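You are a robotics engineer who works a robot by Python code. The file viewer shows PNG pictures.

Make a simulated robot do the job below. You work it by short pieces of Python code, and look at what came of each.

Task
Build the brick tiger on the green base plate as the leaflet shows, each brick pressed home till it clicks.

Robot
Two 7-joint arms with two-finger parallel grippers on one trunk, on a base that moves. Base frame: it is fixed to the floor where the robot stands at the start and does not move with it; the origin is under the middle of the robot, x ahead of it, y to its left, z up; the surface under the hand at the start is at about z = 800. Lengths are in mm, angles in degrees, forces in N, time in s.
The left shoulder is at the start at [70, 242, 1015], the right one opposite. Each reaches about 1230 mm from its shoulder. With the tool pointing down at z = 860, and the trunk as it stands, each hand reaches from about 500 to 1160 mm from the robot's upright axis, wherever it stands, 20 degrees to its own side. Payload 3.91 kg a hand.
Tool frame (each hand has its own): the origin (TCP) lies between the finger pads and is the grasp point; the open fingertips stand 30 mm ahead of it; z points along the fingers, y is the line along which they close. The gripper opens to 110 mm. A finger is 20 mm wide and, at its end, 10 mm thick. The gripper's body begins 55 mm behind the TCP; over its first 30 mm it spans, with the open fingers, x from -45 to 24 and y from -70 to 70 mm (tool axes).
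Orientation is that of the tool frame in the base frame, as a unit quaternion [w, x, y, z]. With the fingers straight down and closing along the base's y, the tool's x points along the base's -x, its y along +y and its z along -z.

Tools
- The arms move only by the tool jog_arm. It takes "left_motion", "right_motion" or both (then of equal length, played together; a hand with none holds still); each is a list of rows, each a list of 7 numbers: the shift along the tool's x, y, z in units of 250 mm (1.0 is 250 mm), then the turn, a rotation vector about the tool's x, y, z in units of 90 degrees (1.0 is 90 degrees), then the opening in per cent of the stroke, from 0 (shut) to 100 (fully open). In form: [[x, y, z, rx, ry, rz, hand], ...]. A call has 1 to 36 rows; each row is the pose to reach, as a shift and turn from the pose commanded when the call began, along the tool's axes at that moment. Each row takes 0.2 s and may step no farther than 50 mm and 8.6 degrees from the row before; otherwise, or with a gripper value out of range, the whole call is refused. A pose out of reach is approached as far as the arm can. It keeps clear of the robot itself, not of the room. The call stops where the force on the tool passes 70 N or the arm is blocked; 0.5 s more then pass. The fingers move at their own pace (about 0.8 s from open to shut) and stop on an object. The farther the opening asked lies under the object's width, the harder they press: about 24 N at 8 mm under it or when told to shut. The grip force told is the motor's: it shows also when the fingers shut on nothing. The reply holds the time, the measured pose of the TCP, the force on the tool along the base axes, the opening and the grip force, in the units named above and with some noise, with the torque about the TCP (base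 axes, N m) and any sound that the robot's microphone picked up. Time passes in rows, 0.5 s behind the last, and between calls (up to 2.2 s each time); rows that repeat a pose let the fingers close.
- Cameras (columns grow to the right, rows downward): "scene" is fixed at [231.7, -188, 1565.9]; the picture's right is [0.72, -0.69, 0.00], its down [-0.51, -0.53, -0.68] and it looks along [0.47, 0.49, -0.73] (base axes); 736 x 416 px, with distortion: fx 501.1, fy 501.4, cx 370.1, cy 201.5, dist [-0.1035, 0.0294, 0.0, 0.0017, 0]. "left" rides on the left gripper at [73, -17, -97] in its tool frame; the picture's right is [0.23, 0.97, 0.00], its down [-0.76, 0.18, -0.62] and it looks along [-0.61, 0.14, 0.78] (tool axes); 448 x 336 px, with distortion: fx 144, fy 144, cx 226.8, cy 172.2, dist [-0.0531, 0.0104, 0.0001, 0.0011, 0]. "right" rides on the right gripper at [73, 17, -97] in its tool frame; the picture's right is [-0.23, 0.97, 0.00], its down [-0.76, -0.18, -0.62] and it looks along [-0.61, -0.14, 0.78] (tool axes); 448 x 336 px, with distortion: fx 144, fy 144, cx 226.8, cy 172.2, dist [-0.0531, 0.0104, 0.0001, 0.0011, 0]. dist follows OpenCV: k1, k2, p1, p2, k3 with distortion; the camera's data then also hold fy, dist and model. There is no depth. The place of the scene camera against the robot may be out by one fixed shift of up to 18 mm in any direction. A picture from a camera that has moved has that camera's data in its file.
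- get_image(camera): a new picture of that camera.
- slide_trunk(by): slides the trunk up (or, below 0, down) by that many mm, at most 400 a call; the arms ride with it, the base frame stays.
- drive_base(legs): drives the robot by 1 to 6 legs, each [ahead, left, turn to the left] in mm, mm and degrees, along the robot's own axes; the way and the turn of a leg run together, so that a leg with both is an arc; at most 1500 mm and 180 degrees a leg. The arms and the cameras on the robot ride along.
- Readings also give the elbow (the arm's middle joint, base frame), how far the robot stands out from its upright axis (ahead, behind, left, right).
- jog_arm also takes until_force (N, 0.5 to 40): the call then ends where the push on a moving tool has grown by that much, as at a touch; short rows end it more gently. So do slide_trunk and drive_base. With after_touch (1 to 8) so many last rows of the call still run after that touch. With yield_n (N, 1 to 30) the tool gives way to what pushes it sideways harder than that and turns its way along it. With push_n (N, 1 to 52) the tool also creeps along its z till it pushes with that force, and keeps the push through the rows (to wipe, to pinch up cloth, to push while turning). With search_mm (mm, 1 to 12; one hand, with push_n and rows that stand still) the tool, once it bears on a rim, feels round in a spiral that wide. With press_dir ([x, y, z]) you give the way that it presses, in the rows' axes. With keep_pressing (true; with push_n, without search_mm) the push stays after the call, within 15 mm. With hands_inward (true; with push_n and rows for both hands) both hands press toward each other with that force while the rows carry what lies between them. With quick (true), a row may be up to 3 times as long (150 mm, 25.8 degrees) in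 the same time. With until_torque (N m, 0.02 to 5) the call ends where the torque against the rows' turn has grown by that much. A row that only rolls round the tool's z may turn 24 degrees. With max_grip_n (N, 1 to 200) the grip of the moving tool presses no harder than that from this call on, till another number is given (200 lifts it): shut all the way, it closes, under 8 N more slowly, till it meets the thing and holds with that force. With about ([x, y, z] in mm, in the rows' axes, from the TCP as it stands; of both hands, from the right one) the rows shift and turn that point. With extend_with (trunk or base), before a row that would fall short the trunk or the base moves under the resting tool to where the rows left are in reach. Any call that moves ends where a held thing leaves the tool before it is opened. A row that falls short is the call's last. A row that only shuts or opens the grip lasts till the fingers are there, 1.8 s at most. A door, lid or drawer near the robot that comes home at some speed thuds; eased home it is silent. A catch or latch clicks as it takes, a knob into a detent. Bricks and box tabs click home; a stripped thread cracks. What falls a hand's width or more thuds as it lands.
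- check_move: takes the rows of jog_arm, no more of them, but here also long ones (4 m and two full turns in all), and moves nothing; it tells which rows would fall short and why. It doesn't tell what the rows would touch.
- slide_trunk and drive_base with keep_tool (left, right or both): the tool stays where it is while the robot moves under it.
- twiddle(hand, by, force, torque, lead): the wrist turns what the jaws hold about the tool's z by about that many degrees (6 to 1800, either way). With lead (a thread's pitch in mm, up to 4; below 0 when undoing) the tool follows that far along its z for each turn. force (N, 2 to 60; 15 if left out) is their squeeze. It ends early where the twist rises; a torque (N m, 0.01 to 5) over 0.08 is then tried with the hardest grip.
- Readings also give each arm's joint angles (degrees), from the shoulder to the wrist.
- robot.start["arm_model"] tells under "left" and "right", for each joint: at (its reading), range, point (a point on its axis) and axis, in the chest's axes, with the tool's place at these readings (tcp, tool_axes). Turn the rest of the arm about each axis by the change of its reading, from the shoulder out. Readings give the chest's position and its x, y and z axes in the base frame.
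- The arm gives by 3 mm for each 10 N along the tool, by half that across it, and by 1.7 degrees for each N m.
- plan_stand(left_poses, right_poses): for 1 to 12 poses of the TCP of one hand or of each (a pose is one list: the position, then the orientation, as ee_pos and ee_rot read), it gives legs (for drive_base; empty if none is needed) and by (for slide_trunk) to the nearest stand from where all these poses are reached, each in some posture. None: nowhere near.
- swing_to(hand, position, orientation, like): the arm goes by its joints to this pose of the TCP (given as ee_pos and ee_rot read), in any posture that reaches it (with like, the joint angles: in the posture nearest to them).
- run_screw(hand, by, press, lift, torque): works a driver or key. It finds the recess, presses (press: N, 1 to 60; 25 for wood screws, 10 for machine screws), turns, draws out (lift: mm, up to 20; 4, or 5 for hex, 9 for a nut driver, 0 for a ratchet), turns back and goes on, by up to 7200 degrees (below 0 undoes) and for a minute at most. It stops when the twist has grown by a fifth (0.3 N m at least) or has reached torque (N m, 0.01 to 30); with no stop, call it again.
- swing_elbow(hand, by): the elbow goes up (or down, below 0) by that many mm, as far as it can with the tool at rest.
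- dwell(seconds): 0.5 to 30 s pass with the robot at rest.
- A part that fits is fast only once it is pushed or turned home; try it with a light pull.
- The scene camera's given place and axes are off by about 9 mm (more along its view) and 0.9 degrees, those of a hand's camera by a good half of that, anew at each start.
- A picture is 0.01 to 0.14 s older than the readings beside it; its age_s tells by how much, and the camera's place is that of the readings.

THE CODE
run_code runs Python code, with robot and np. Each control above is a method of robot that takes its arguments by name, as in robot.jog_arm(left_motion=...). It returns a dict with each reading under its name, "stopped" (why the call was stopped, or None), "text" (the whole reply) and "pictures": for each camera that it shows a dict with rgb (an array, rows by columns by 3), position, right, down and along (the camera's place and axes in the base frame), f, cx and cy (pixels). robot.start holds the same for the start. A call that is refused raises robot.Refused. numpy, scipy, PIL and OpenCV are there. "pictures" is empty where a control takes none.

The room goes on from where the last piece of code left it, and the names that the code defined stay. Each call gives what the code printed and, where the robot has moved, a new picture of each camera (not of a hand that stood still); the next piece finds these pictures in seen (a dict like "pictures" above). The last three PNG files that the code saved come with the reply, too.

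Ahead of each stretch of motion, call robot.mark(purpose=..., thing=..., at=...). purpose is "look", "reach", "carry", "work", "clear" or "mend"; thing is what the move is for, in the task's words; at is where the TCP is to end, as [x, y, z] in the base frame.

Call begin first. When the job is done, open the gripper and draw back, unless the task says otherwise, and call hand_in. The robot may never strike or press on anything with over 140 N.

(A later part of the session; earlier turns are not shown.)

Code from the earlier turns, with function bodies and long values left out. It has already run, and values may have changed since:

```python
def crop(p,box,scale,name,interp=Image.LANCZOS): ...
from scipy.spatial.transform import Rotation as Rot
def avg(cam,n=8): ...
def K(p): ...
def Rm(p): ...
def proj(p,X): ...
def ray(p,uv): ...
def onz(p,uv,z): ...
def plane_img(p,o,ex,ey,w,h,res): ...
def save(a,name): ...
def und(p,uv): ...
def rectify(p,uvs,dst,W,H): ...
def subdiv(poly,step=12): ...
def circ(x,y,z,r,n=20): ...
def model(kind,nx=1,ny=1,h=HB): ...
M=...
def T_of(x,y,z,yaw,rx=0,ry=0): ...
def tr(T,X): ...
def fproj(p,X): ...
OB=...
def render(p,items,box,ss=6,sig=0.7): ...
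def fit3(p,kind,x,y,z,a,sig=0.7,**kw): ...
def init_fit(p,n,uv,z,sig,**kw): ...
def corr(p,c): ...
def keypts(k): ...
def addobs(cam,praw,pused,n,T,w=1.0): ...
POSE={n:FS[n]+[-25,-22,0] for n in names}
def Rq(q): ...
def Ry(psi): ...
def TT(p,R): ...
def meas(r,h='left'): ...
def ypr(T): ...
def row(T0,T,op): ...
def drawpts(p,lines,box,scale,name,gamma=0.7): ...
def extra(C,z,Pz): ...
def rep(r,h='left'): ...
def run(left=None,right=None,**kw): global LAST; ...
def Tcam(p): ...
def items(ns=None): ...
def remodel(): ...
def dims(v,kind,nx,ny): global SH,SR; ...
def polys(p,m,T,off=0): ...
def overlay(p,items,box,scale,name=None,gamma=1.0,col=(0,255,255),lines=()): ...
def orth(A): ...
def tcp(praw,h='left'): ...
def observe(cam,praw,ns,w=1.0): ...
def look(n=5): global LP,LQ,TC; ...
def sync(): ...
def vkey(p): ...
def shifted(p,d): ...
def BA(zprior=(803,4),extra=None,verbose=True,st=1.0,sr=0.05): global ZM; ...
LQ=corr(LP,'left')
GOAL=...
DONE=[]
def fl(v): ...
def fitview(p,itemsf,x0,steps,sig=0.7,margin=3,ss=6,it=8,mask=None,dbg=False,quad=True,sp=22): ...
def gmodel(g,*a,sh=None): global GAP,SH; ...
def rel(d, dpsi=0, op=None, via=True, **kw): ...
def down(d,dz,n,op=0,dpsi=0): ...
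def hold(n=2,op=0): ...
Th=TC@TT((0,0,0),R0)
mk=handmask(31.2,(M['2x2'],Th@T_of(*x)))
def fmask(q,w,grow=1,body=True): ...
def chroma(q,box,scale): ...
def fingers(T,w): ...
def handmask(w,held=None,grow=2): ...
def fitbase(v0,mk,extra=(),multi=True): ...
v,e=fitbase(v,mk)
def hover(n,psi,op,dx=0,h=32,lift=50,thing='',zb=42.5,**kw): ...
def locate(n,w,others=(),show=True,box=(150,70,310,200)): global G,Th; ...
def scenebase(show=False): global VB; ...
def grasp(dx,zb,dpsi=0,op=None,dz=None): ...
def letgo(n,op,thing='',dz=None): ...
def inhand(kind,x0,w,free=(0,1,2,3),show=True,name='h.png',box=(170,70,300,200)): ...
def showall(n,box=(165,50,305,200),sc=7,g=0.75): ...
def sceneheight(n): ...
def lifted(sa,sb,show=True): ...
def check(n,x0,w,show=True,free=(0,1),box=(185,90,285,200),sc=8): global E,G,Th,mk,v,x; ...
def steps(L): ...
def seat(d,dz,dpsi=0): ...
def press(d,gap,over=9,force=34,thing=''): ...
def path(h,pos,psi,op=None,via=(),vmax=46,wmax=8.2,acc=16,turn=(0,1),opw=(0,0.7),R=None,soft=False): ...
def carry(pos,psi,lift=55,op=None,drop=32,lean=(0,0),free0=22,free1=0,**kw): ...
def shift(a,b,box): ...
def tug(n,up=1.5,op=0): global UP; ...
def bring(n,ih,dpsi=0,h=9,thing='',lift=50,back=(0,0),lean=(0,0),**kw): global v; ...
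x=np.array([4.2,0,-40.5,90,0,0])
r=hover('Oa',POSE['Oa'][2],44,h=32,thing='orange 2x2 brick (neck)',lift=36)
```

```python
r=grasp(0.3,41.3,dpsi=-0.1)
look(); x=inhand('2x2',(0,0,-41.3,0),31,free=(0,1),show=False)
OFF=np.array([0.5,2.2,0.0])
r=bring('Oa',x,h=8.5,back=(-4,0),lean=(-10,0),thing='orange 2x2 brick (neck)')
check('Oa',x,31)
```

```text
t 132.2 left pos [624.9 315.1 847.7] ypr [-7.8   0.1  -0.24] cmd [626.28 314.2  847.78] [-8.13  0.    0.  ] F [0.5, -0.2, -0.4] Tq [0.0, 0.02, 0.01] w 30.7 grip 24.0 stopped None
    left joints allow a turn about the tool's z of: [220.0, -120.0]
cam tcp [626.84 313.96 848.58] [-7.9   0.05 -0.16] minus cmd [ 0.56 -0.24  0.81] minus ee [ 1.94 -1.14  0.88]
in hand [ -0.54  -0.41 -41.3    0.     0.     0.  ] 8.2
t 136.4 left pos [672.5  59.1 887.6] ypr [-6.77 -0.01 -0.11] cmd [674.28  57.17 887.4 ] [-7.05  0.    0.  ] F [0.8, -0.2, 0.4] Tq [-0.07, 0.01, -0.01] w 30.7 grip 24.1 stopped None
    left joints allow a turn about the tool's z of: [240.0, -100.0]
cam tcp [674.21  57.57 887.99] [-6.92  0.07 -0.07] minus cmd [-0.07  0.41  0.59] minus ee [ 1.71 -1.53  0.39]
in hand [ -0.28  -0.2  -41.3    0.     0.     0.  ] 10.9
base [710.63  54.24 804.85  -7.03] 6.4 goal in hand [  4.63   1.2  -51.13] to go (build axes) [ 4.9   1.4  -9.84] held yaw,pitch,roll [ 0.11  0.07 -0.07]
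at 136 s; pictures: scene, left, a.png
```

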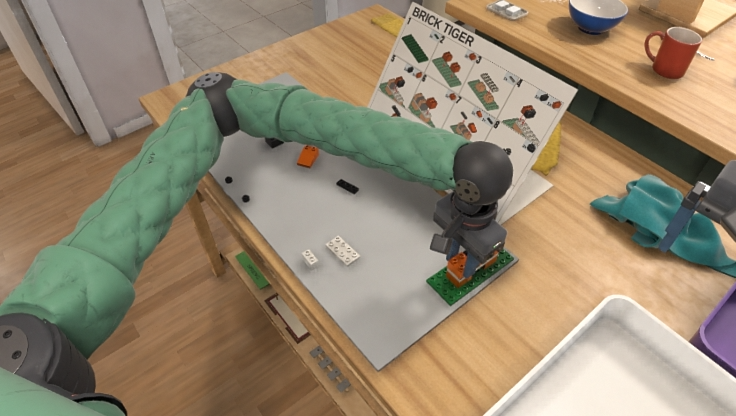

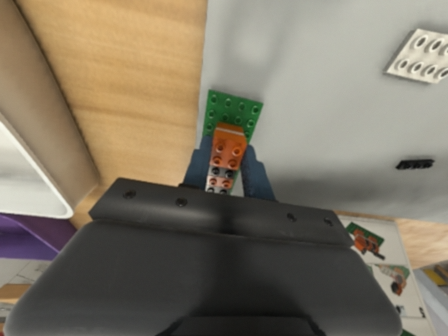

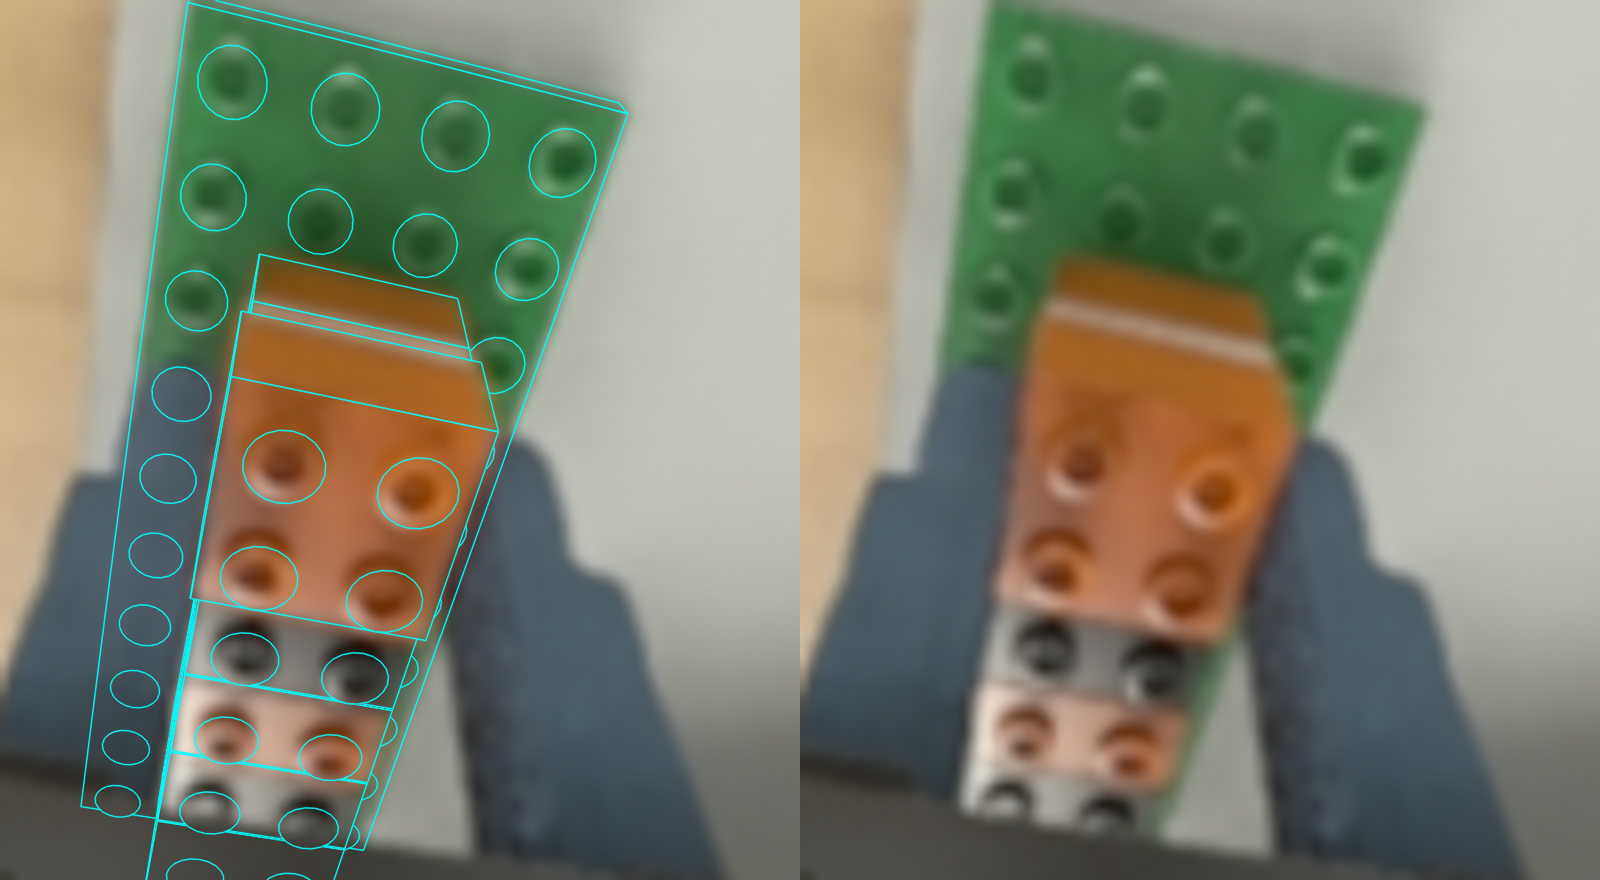

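```python
r=seat((4.6,1.4),-5.8,-0.2)
check('Oa',x,31)
```

```text
t 137.4 left pos [678.3  60.8 882.3] ypr [-7.22  0.1  -0.24] cmd [679.02  57.99 881.6 ] [-7.25  0.    0.  ] F [0.8, -0.7, 3.6] Tq [-0.07, 0.04, 0.03] w 30.7 grip 23.8 stopped None
    left joints allow a turn about the tool's z of: [240.0, -100.0]
cam tcp [678.63  60.43 883.64] [-7.3   0.06 -0.28] minus cmd [-0.39  2.44  2.04] minus ee [ 0.33 -0.37  1.34]
in hand [ -0.32  -0.22 -41.3    0.     0.     0.  ] 10.9
base [710.35  54.08 803.64  -6.97] 6.6 goal in hand [  0.33  -2.21 -48.01] to go (build axes) [ 0.63 -2.03 -6.7 ] held yaw,pitch,roll [-0.33  0.06 -0.28]
at 137 s; pictures: scene, left, a.png
```

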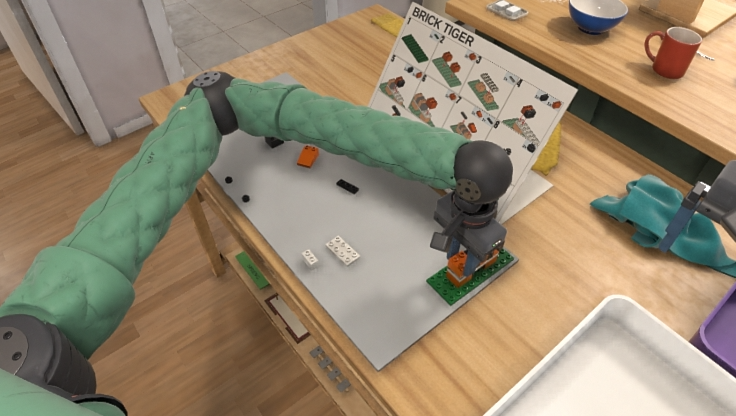

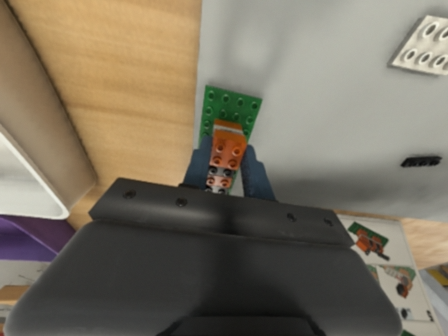

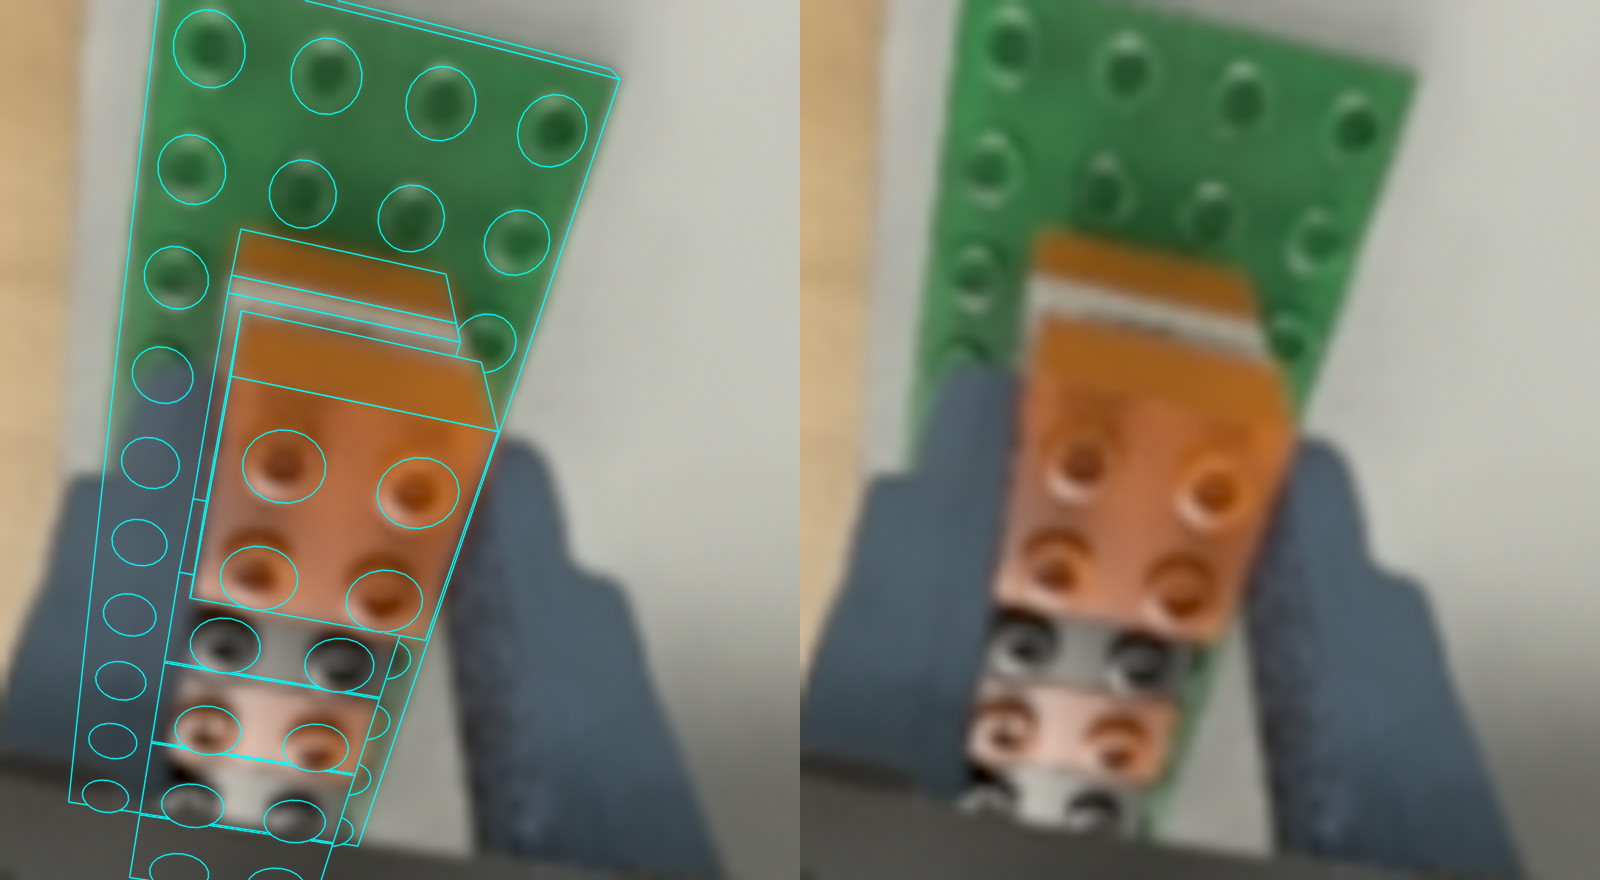

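```python
r=run(left=steps([(0,-0.7,0.3,0),(0,-1.4,0.3,0),(0,-1.8,0,0),(0,-1.8,-1.0,0)]))
check('Oa',x,31)
```

```text
t 138.3 left pos [678.9  58.3 883. ] ypr [-7.11  0.    0.  ] cmd [678.8   56.21 880.6 ] [-7.25  0.    0.  ] F [-0.1, 1.7, 6.0] Tq [0.01, 0.09, 0.01] w 30.7 grip 24.1 stopped None
    left joints allow a turn about the tool's z of: [240.0, -100.0]
cam tcp [678.43  57.77 883.88] [-7.38  0.15 -0.08] minus cmd [-0.37  1.56  3.28] minus ee [-0.47 -0.53  0.88]
in hand [ -0.29  -0.12 -41.3    0.     0.     0.  ] 10.5
base [710.09  51.89 804.33  -7.  ] 6.6 goal in hand [  0.28  -1.91 -47.55] to go (build axes) [ 0.55 -1.81 -6.25] held yaw,pitch,roll [-0.39  0.15 -0.08]
at 138 s; pictures: scene, a.png
```

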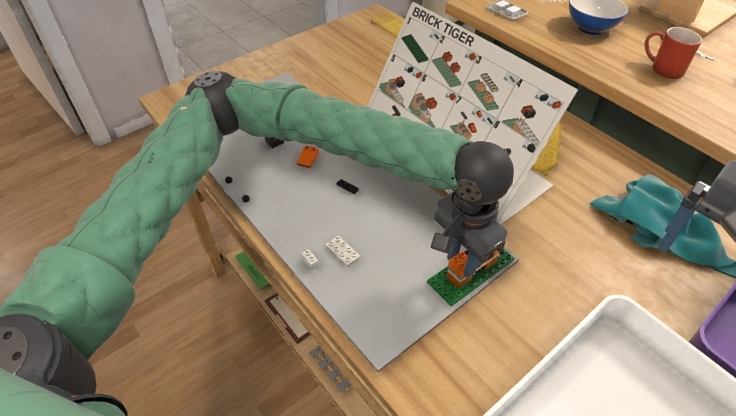

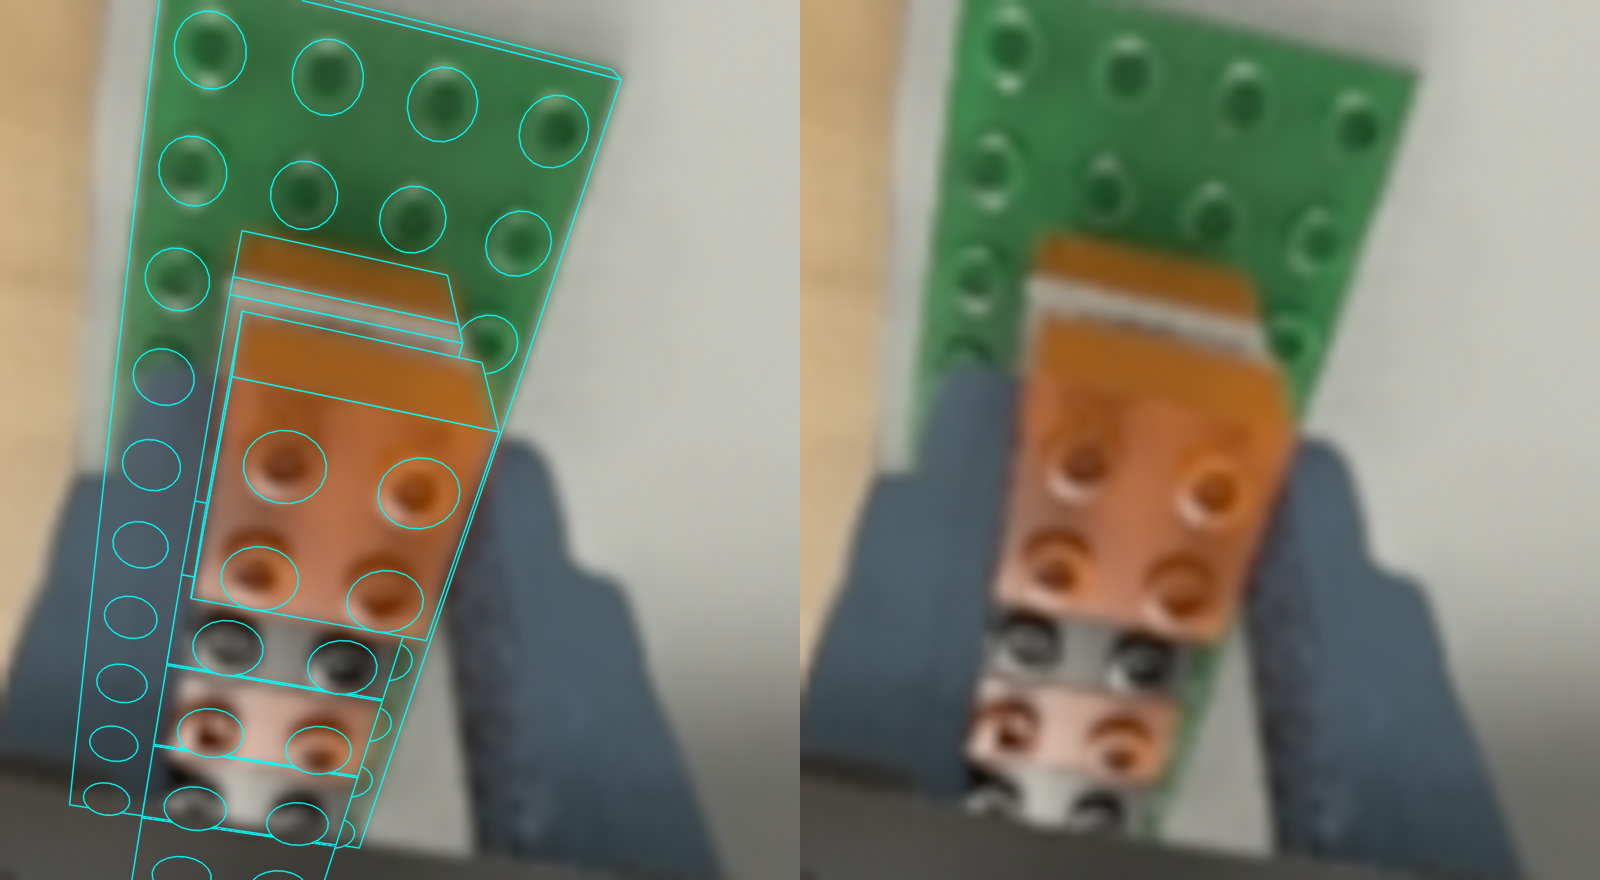

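```python
robot.mark(purpose='mend',thing='orange 2x2 brick (neck)',at=fl(TC[:3,3]+[0,-1.7,-4.5]))
r=run(left=steps([(-0.2,0.1,2.5,0),(-0.3,0.1,3.9,0),(-0.3,-0.6,3.9,0),(-0.2,-1.2,3.8,0),(-0.2,-1.2,3.1,0)]))
check('Oa',x,31)
```

```text
t 139.8 left pos [677.1  58.7 885.6] ypr [-7.22  0.    0.  ] cmd [678.45  55.04 883.7 ] [-7.25  0.    0.  ] F [-0.6, 0.2, -0.2] Tq [-0.01, 0.0, 0.04] w 30.7 grip 24.3 stopped None
    left joints allow a turn about the tool's z of: [240.0, -100.0]
cam tcp [677.49  56.39 885.72] [-7.27  0.06 -0.03] minus cmd [-0.96  1.34  2.02] minus ee [ 0.39 -2.31  0.12]
in hand [ -0.31  -0.14 -41.3    0.     0.     0.  ] 10.7
base [710.54  51.8  803.03  -6.93] 6.4 goal in hand [  1.42  -0.54 -50.69] to go (build axes) [ 1.71 -0.41 -9.39] held yaw,pitch,roll [-0.34  0.06 -0.03]
at 140 s; pictures: scene, a.png
```

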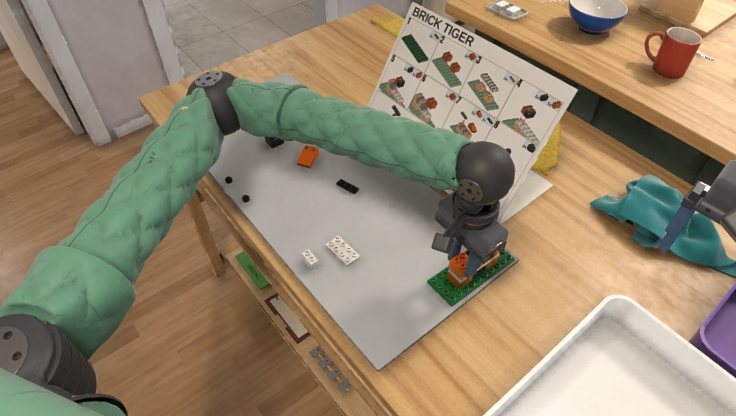

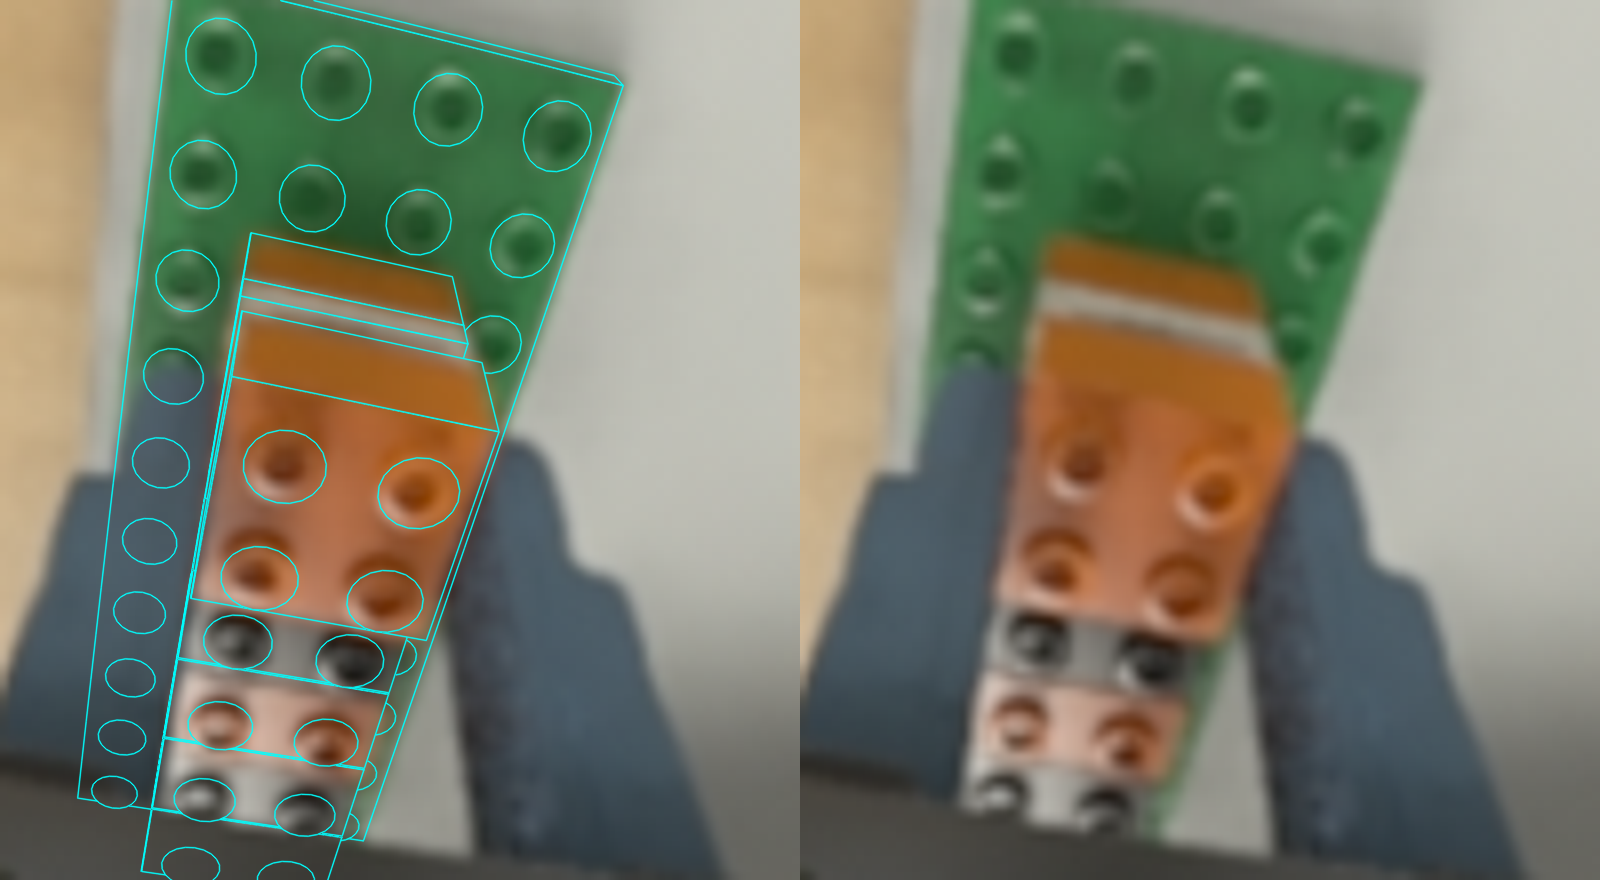

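```python
def refit(n,gz):
    global v,G,E
    z=v[2]+(gz-G[2,3])
    f=lambda u:[(M['base'],T_of(u[0],u[1],z,u[2]))]+[(M[OB[k][0]],T_of(u[0],u[1],z,u[2])@T_of(*GOAL[k])) for k in DONE]
    u,e=fitview(LQ,f,v[[0,1,3]]-np.array([.3,.1,0])*(z-v[2]),[.3,.3,.2],0.8,mask=mk,it=15,ss=5)
    v=np.array([u[0],u[1],z,u[2]]); G=np.linalg.inv(Th)@T_of(*v)@T_of(*GOAL[n])
    Hb=np.linalg.inv(T_of(*v))@Th@T_of(*x); E=np.array(GOAL[n][:3])-Hb[:3,3]
    print('refit base',v,round(e,1),'goal in hand',G[:3,3],'to go',E,'held ypr',Rot.from_matrix(Hb[:3,:3]@T_of(0,0,0,-GOAL[n][3])[:3,:3]).as_euler('ZYX',degrees=True))
x=inhand('2x2',(0,0,-42,0),31,free=(0,1),show=False)
refit('Oa',-48.2)
```

```text
in hand [  0.12  -0.08 -42.     0.     0.     0.  ] 10.5
refit base [710.09  51.88 805.52  -6.7 ] 6.7 goal in hand [  0.96  -0.64 -48.2 ] to go [ 0.82 -0.57 -6.2 ] held ypr [-0.57  0.06 -0.03]
at 140 s; pictures: none, as the robot has not moved
```

```python
r=run(left=steps([(0.5,-0.1,-0.6,0,.1),(0.7,-0.15,-1.5,0,.15),(0.7,-0.15,-2.7,0,.15),(0.7,-0.15,-4.0,0,.15)]))
check('Oa',x,31)
```

```text
t 140.9 left pos [679.1  57.9 880.4] ypr [-6.77  0.24  0.1 ] cmd [679.13  54.81 879.7 ] [-7.1  0.   0. ] F [-0.5, -1.2, 4.7] Tq [-0.01, 0.05, -0.05] w 30.7 grip 24.0 stopped None
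    left joints allow a turn about the tool's z of: [240.0, -100.0]
cam tcp [679.51  56.43 882.55] [-6.85  0.14  0.08] minus cmd [0.38 1.62 2.85] minus ee [ 0.41 -1.47  2.15]
in hand [  0.12  -0.1  -42.     0.     0.     0.  ] 10.1
base [711.42  51.73 804.22  -7.81] 6.3 goal in hand [  0.36  -0.38 -46.32] to go (build axes) [ 0.23 -0.28 -4.32] held yaw,pitch,roll [0.96 0.14 0.08]
at 141 s; pictures: scene, a.png
```

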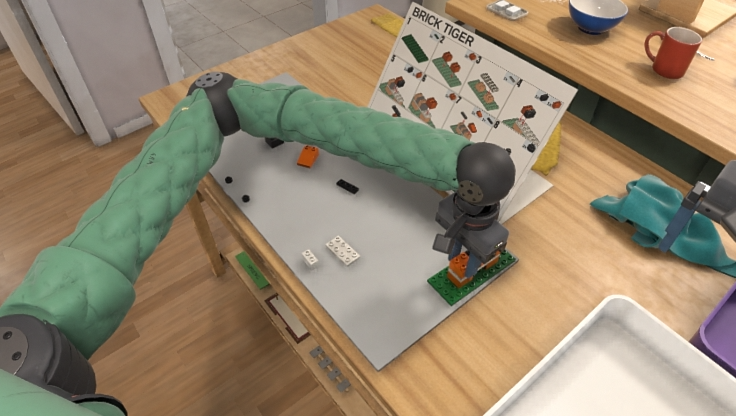

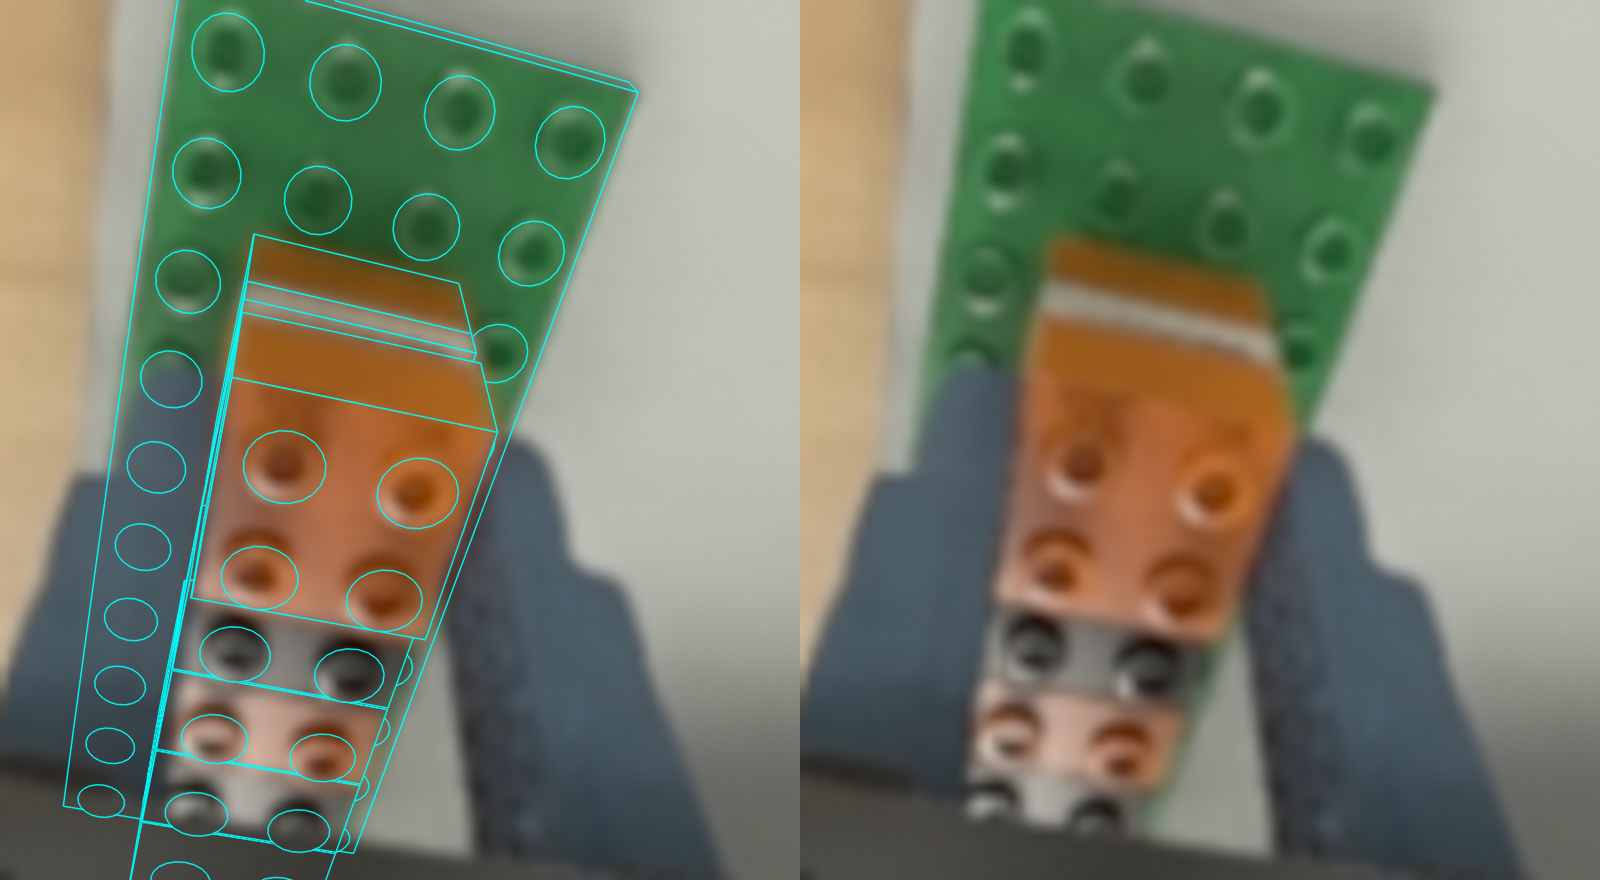

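```python
def press(d,gap,over=9,force=36,thing='',dpsi=0,op=0):
    robot.mark(purpose='work',thing=thing,at=fl(TC[:3,3]-[0,0,gap]))
    n=int(np.ceil((gap+over-1.5)/2.8))
    L=[(d[0],d[1],-1.5,op,dpsi)]+[(d[0],d[1],-(1.5+(gap+over-1.5)*(i+1)/n),op,dpsi) for i in range(n)]
    return run(left=steps(L),until_force=force)
r=press((0,-0.1),2.3,over=7.8,dpsi=-0.5,thing='orange 2x2 brick (neck)')
check('Oa',x,31)
if 'click' in r['text']: ok=tug('Oa',up=2.2); print(ok)
```

```text
t 142.0 left pos [679.5  57.2 878. ] ypr [-7.34  0.12  0.11] cmd [679.12  54.71 869.6 ] [-7.6  0.   0. ] F [-2.5, 2.7, 20.5] Tq [0.06, 0.13, 0.01] w 30.7 grip 24.0 stopped None
    left joints allow a turn about the tool's z of: [240.0, -100.0] | heard: click
cam tcp [680.16  56.56 880.36] [-7.35  0.22  0.11] minus cmd [ 1.05  1.85 10.76] minus ee [ 0.66 -0.64  2.36]
in hand [  0.12  -0.08 -42.     0.     0.     0.  ] 9.9
base [711.98  51.73 804.6   -8.07] 6.1 goal in hand [  0.35  -0.4  -43.76] to go (build axes) [ 0.22 -0.31 -1.76] held yaw,pitch,roll [0.73 0.22 0.11]
t 142.8 left pos [679.4  58.  879.3] ypr [-7.34  0.24  0.1 ] cmd [678.74  55.12 880.62] [-7.6  0.   0. ] F [0.2, -0.3, -0.1] Tq [0.01, -0.04, -0.05] w 30.7 grip 24.0 stopped None
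    left joints allow a turn about the tool's z of: [240.0, -100.0]
cam tcp [680.75  56.28 881.39] [-7.53  0.17  0.04] minus cmd [2.01 1.17 0.77] minus ee [ 1.35 -1.72  2.09]
hand rose 1.2 build shift in picture px [-0.02 -0.05]
True
at 143 s; pictures: scene, left, a.png
```

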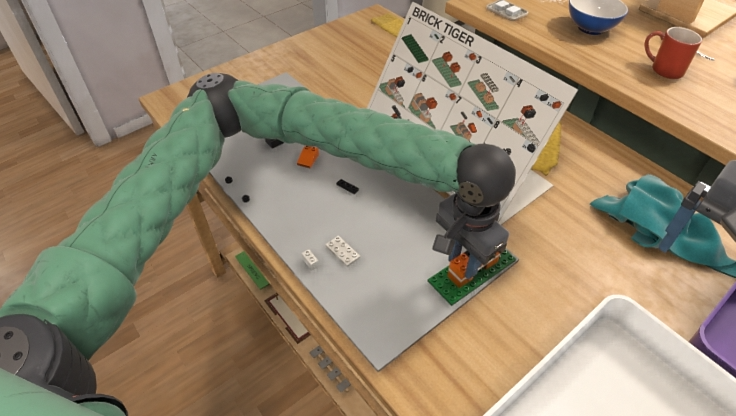

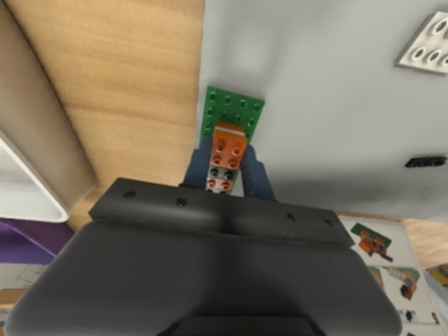

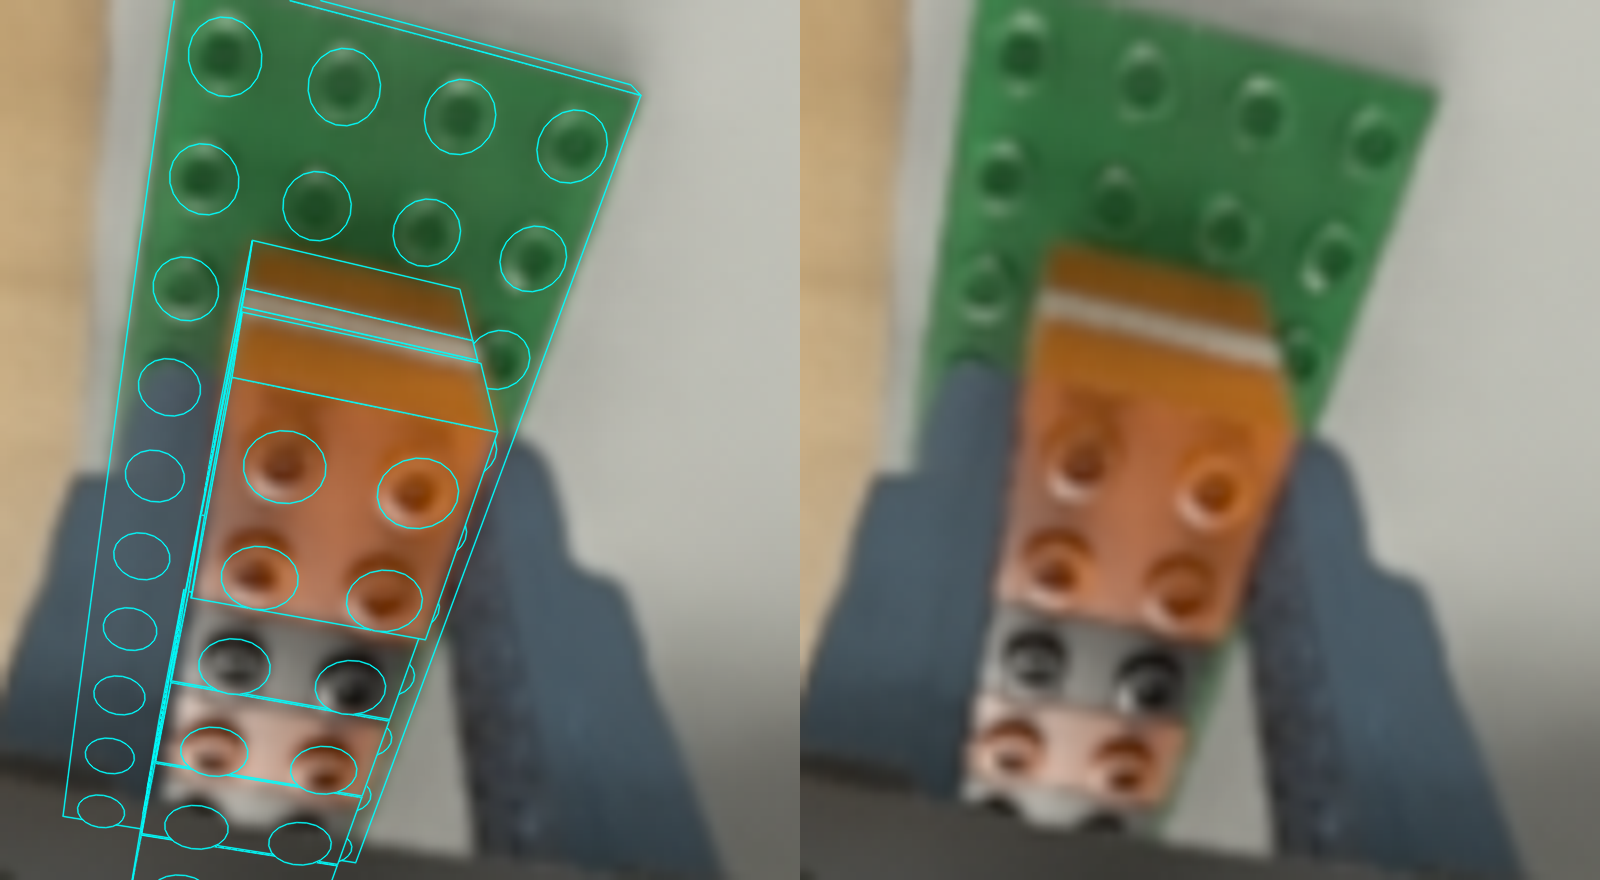

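```python
r=letgo('Oa',44,'orange 2x2 brick (neck)',dz=-1.8)
OFF=np.array([-0.3,1.3,-0.4])
r=hover('slope',POSE['slope'][2]-180,44,dx=-8,h=32,thing='orange slope (head)',lift=36)
u=locate('slope',44)
scenebase(); sceneheight('Oa')
```

```text
t 143.5 left pos [678.8  57.3 877.8] ypr [-7.34  0.24  0.1 ] cmd [678.74  55.12 878.82] [-7.6  0.   0. ] F [0.2, -0.8, 0.2] Tq [-0.03, 0.01, 0.01] w 44.9 grip 0.1 stopped None
    left joints allow a turn about the tool's z of: [240.0, -100.0]
t 148.4 left pos [694.4 494.  870.6] ypr [26.24  0.16 -0.2 ] cmd [694.77 490.41 872.5 ] [26.18  0.    0.  ] F [0.5, 0.2, 0.0] Tq [-0.02, -0.01, -0.01] w 44.9 grip 0.1 stopped None
    left joints allow a turn about the tool's z of: [230.0, -110.0]
cam tcp [694.06 492.94 873.19] [26.34  0.27 -0.24] minus cmd [-0.71  2.54  0.69] minus ee [-0.34 -1.06  2.59]
slope [686.56 486.99 206.22] 5.5 zm 806.73 in hand frame [ -9.06  -1.73 -66.51] 179.88
free z (array([687.35, 487.66, 803.59, 206.2 ]), np.float64(4.875244742408523))
scene base [711.72  52.73  -8.02] 8.6
scene height of Oa [711.63  52.7   -7.96   0.42] 8.7
at 148 s; pictures: scene, left, a.png
```

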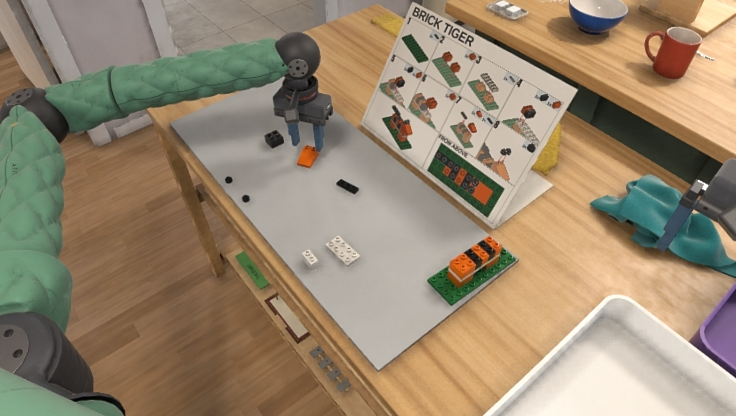

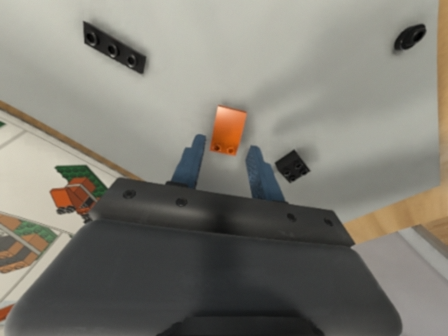

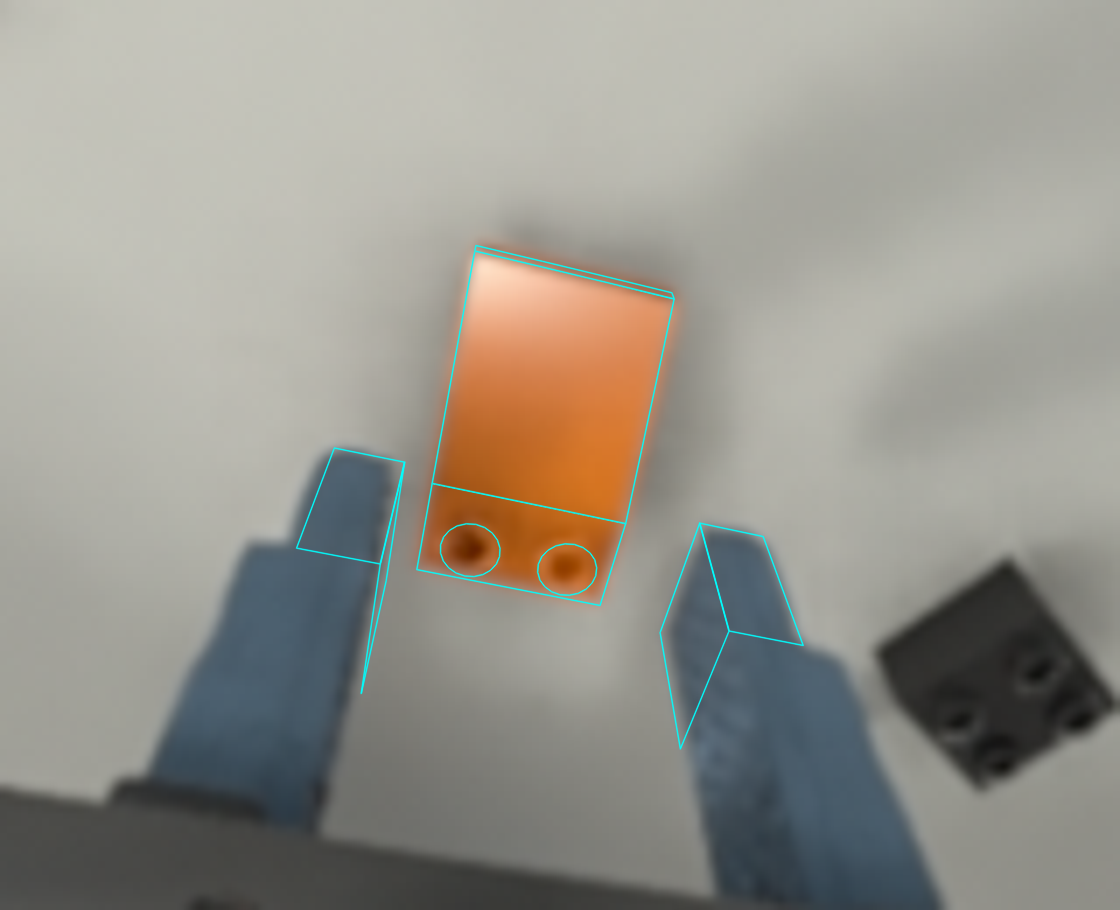

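```python
r=grasp(-8,39.5,dpsi=0)
look(); x=inhand('slope',(-8,0,-39.8,180),31,free=(0,1),show=False)
OFF=np.array([0.2,1.8,0.5])
r=bring('slope',x,h=7.5,thing='orange slope (head)',lift=60,drop=20,free1=18)
check('slope',x,31)
```

```text
t 150.5 left pos [694.2 492.  844.6] ypr [26.24  0.25 -0.06] cmd [694.59 488.38 845.49] [26.18  0.    0.  ] F [-0.4, 0.1, -0.8] Tq [-0.01, 0.02, -0.01] w 30.5 grip 24.3 stopped None
    left joints allow a turn about the tool's z of: [230.0, -110.0]
cam tcp [692.7  488.96 845.61] [26.31  0.27 -0.13] minus cmd [-1.89  0.58  0.13] minus ee [-1.5  -3.04  1.01]
in hand [ -6.02  -0.64 -39.8  180.     0.     0.  ] 5.8
t 155.3 left pos [676.7  58.3 903.3] ypr [-7.8   0.21 -0.36] cmd [677.66  55.91 903.6 ] [-8.07  0.    0.  ] F [0.0, -0.4, -0.2] Tq [-0.03, 0.0, 0.0] w 30.5 grip 24.1 stopped None
    left joints allow a turn about the tool's z of: [240.0, -100.0]
cam tcp [678.5  57.3 903.6] [-7.89  0.23 -0.34] minus cmd [0.84 1.39 0.  ] minus ee [ 1.8 -1.   0.3]
in hand [ -6.24  -0.58 -39.8  180.     0.     0.  ] 6.2
base [712.63  51.76 804.56  -8.2 ] 6.9 goal in hand [ -5.23  -0.3  -47.87] to go (build axes) [ 0.97  0.24 -8.07] held yaw,pitch,roll [ 0.31  0.23 -0.34]
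at 155 s; pictures: scene, left, a.png
```

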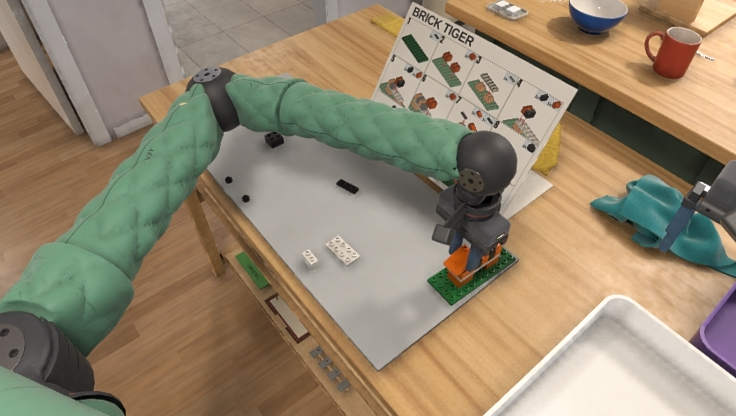

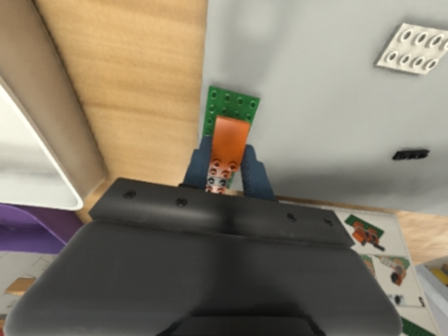

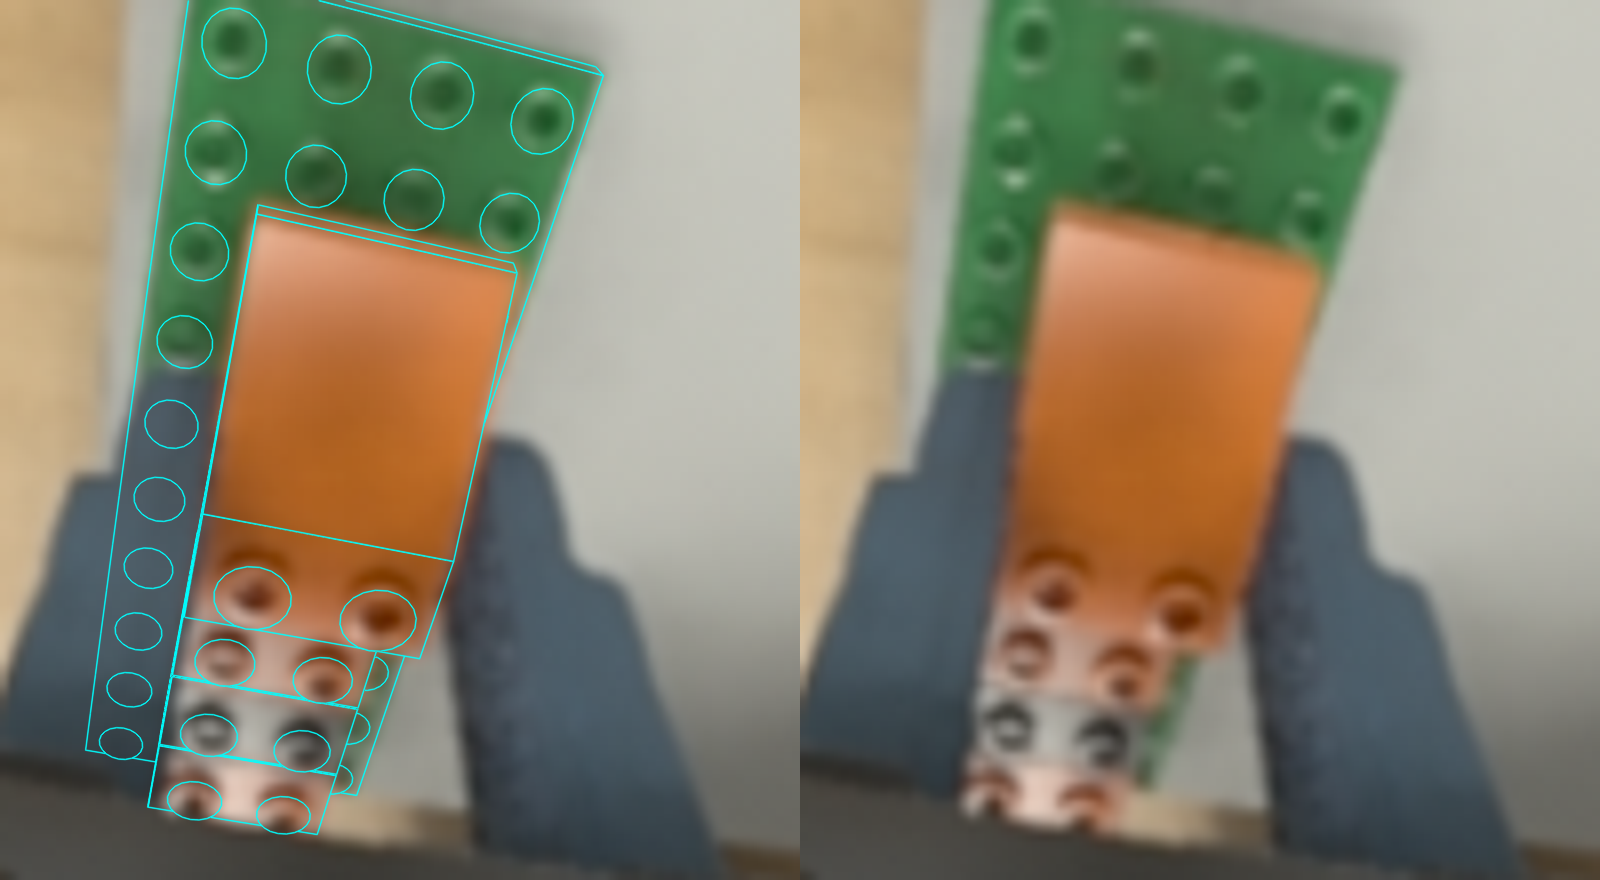

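```python
r=run(left=steps([(0.5,0,-0.6,0),(0.65,0.05,-1.6,0),(0.65,0.05,-3.0,0),(0.65,0.05,-4.4,0)]))
check('slope',x,31)
```

```text
t 156.3 left pos [677.9  58.3 900.1] ypr [-7.8   0.1  -0.24] cmd [678.31  55.86 899.2 ] [-8.07  0.    0.  ] F [-0.5, 1.3, 4.4] Tq [0.03, -0.06, 0.0] w 30.5 grip 24.5 stopped None
    left joints allow a turn about the tool's z of: [240.0, -100.0]
cam tcp [677.72  57.51 902.05] [-7.76 -0.   -0.16] minus cmd [-0.59  1.65  2.85] minus ee [-0.18 -0.79  1.95]
in hand [ -6.19  -0.66 -39.8  180.     0.     0.  ] 6.3
base [711.76  52.16 804.48  -8.24] 7.1 goal in hand [ -5.55  -0.23 -46.38] to go (build axes) [ 0.64  0.42 -6.58] held yaw,pitch,roll [ 0.48 -0.   -0.16]
at 156 s; pictures: scene, a.png
```

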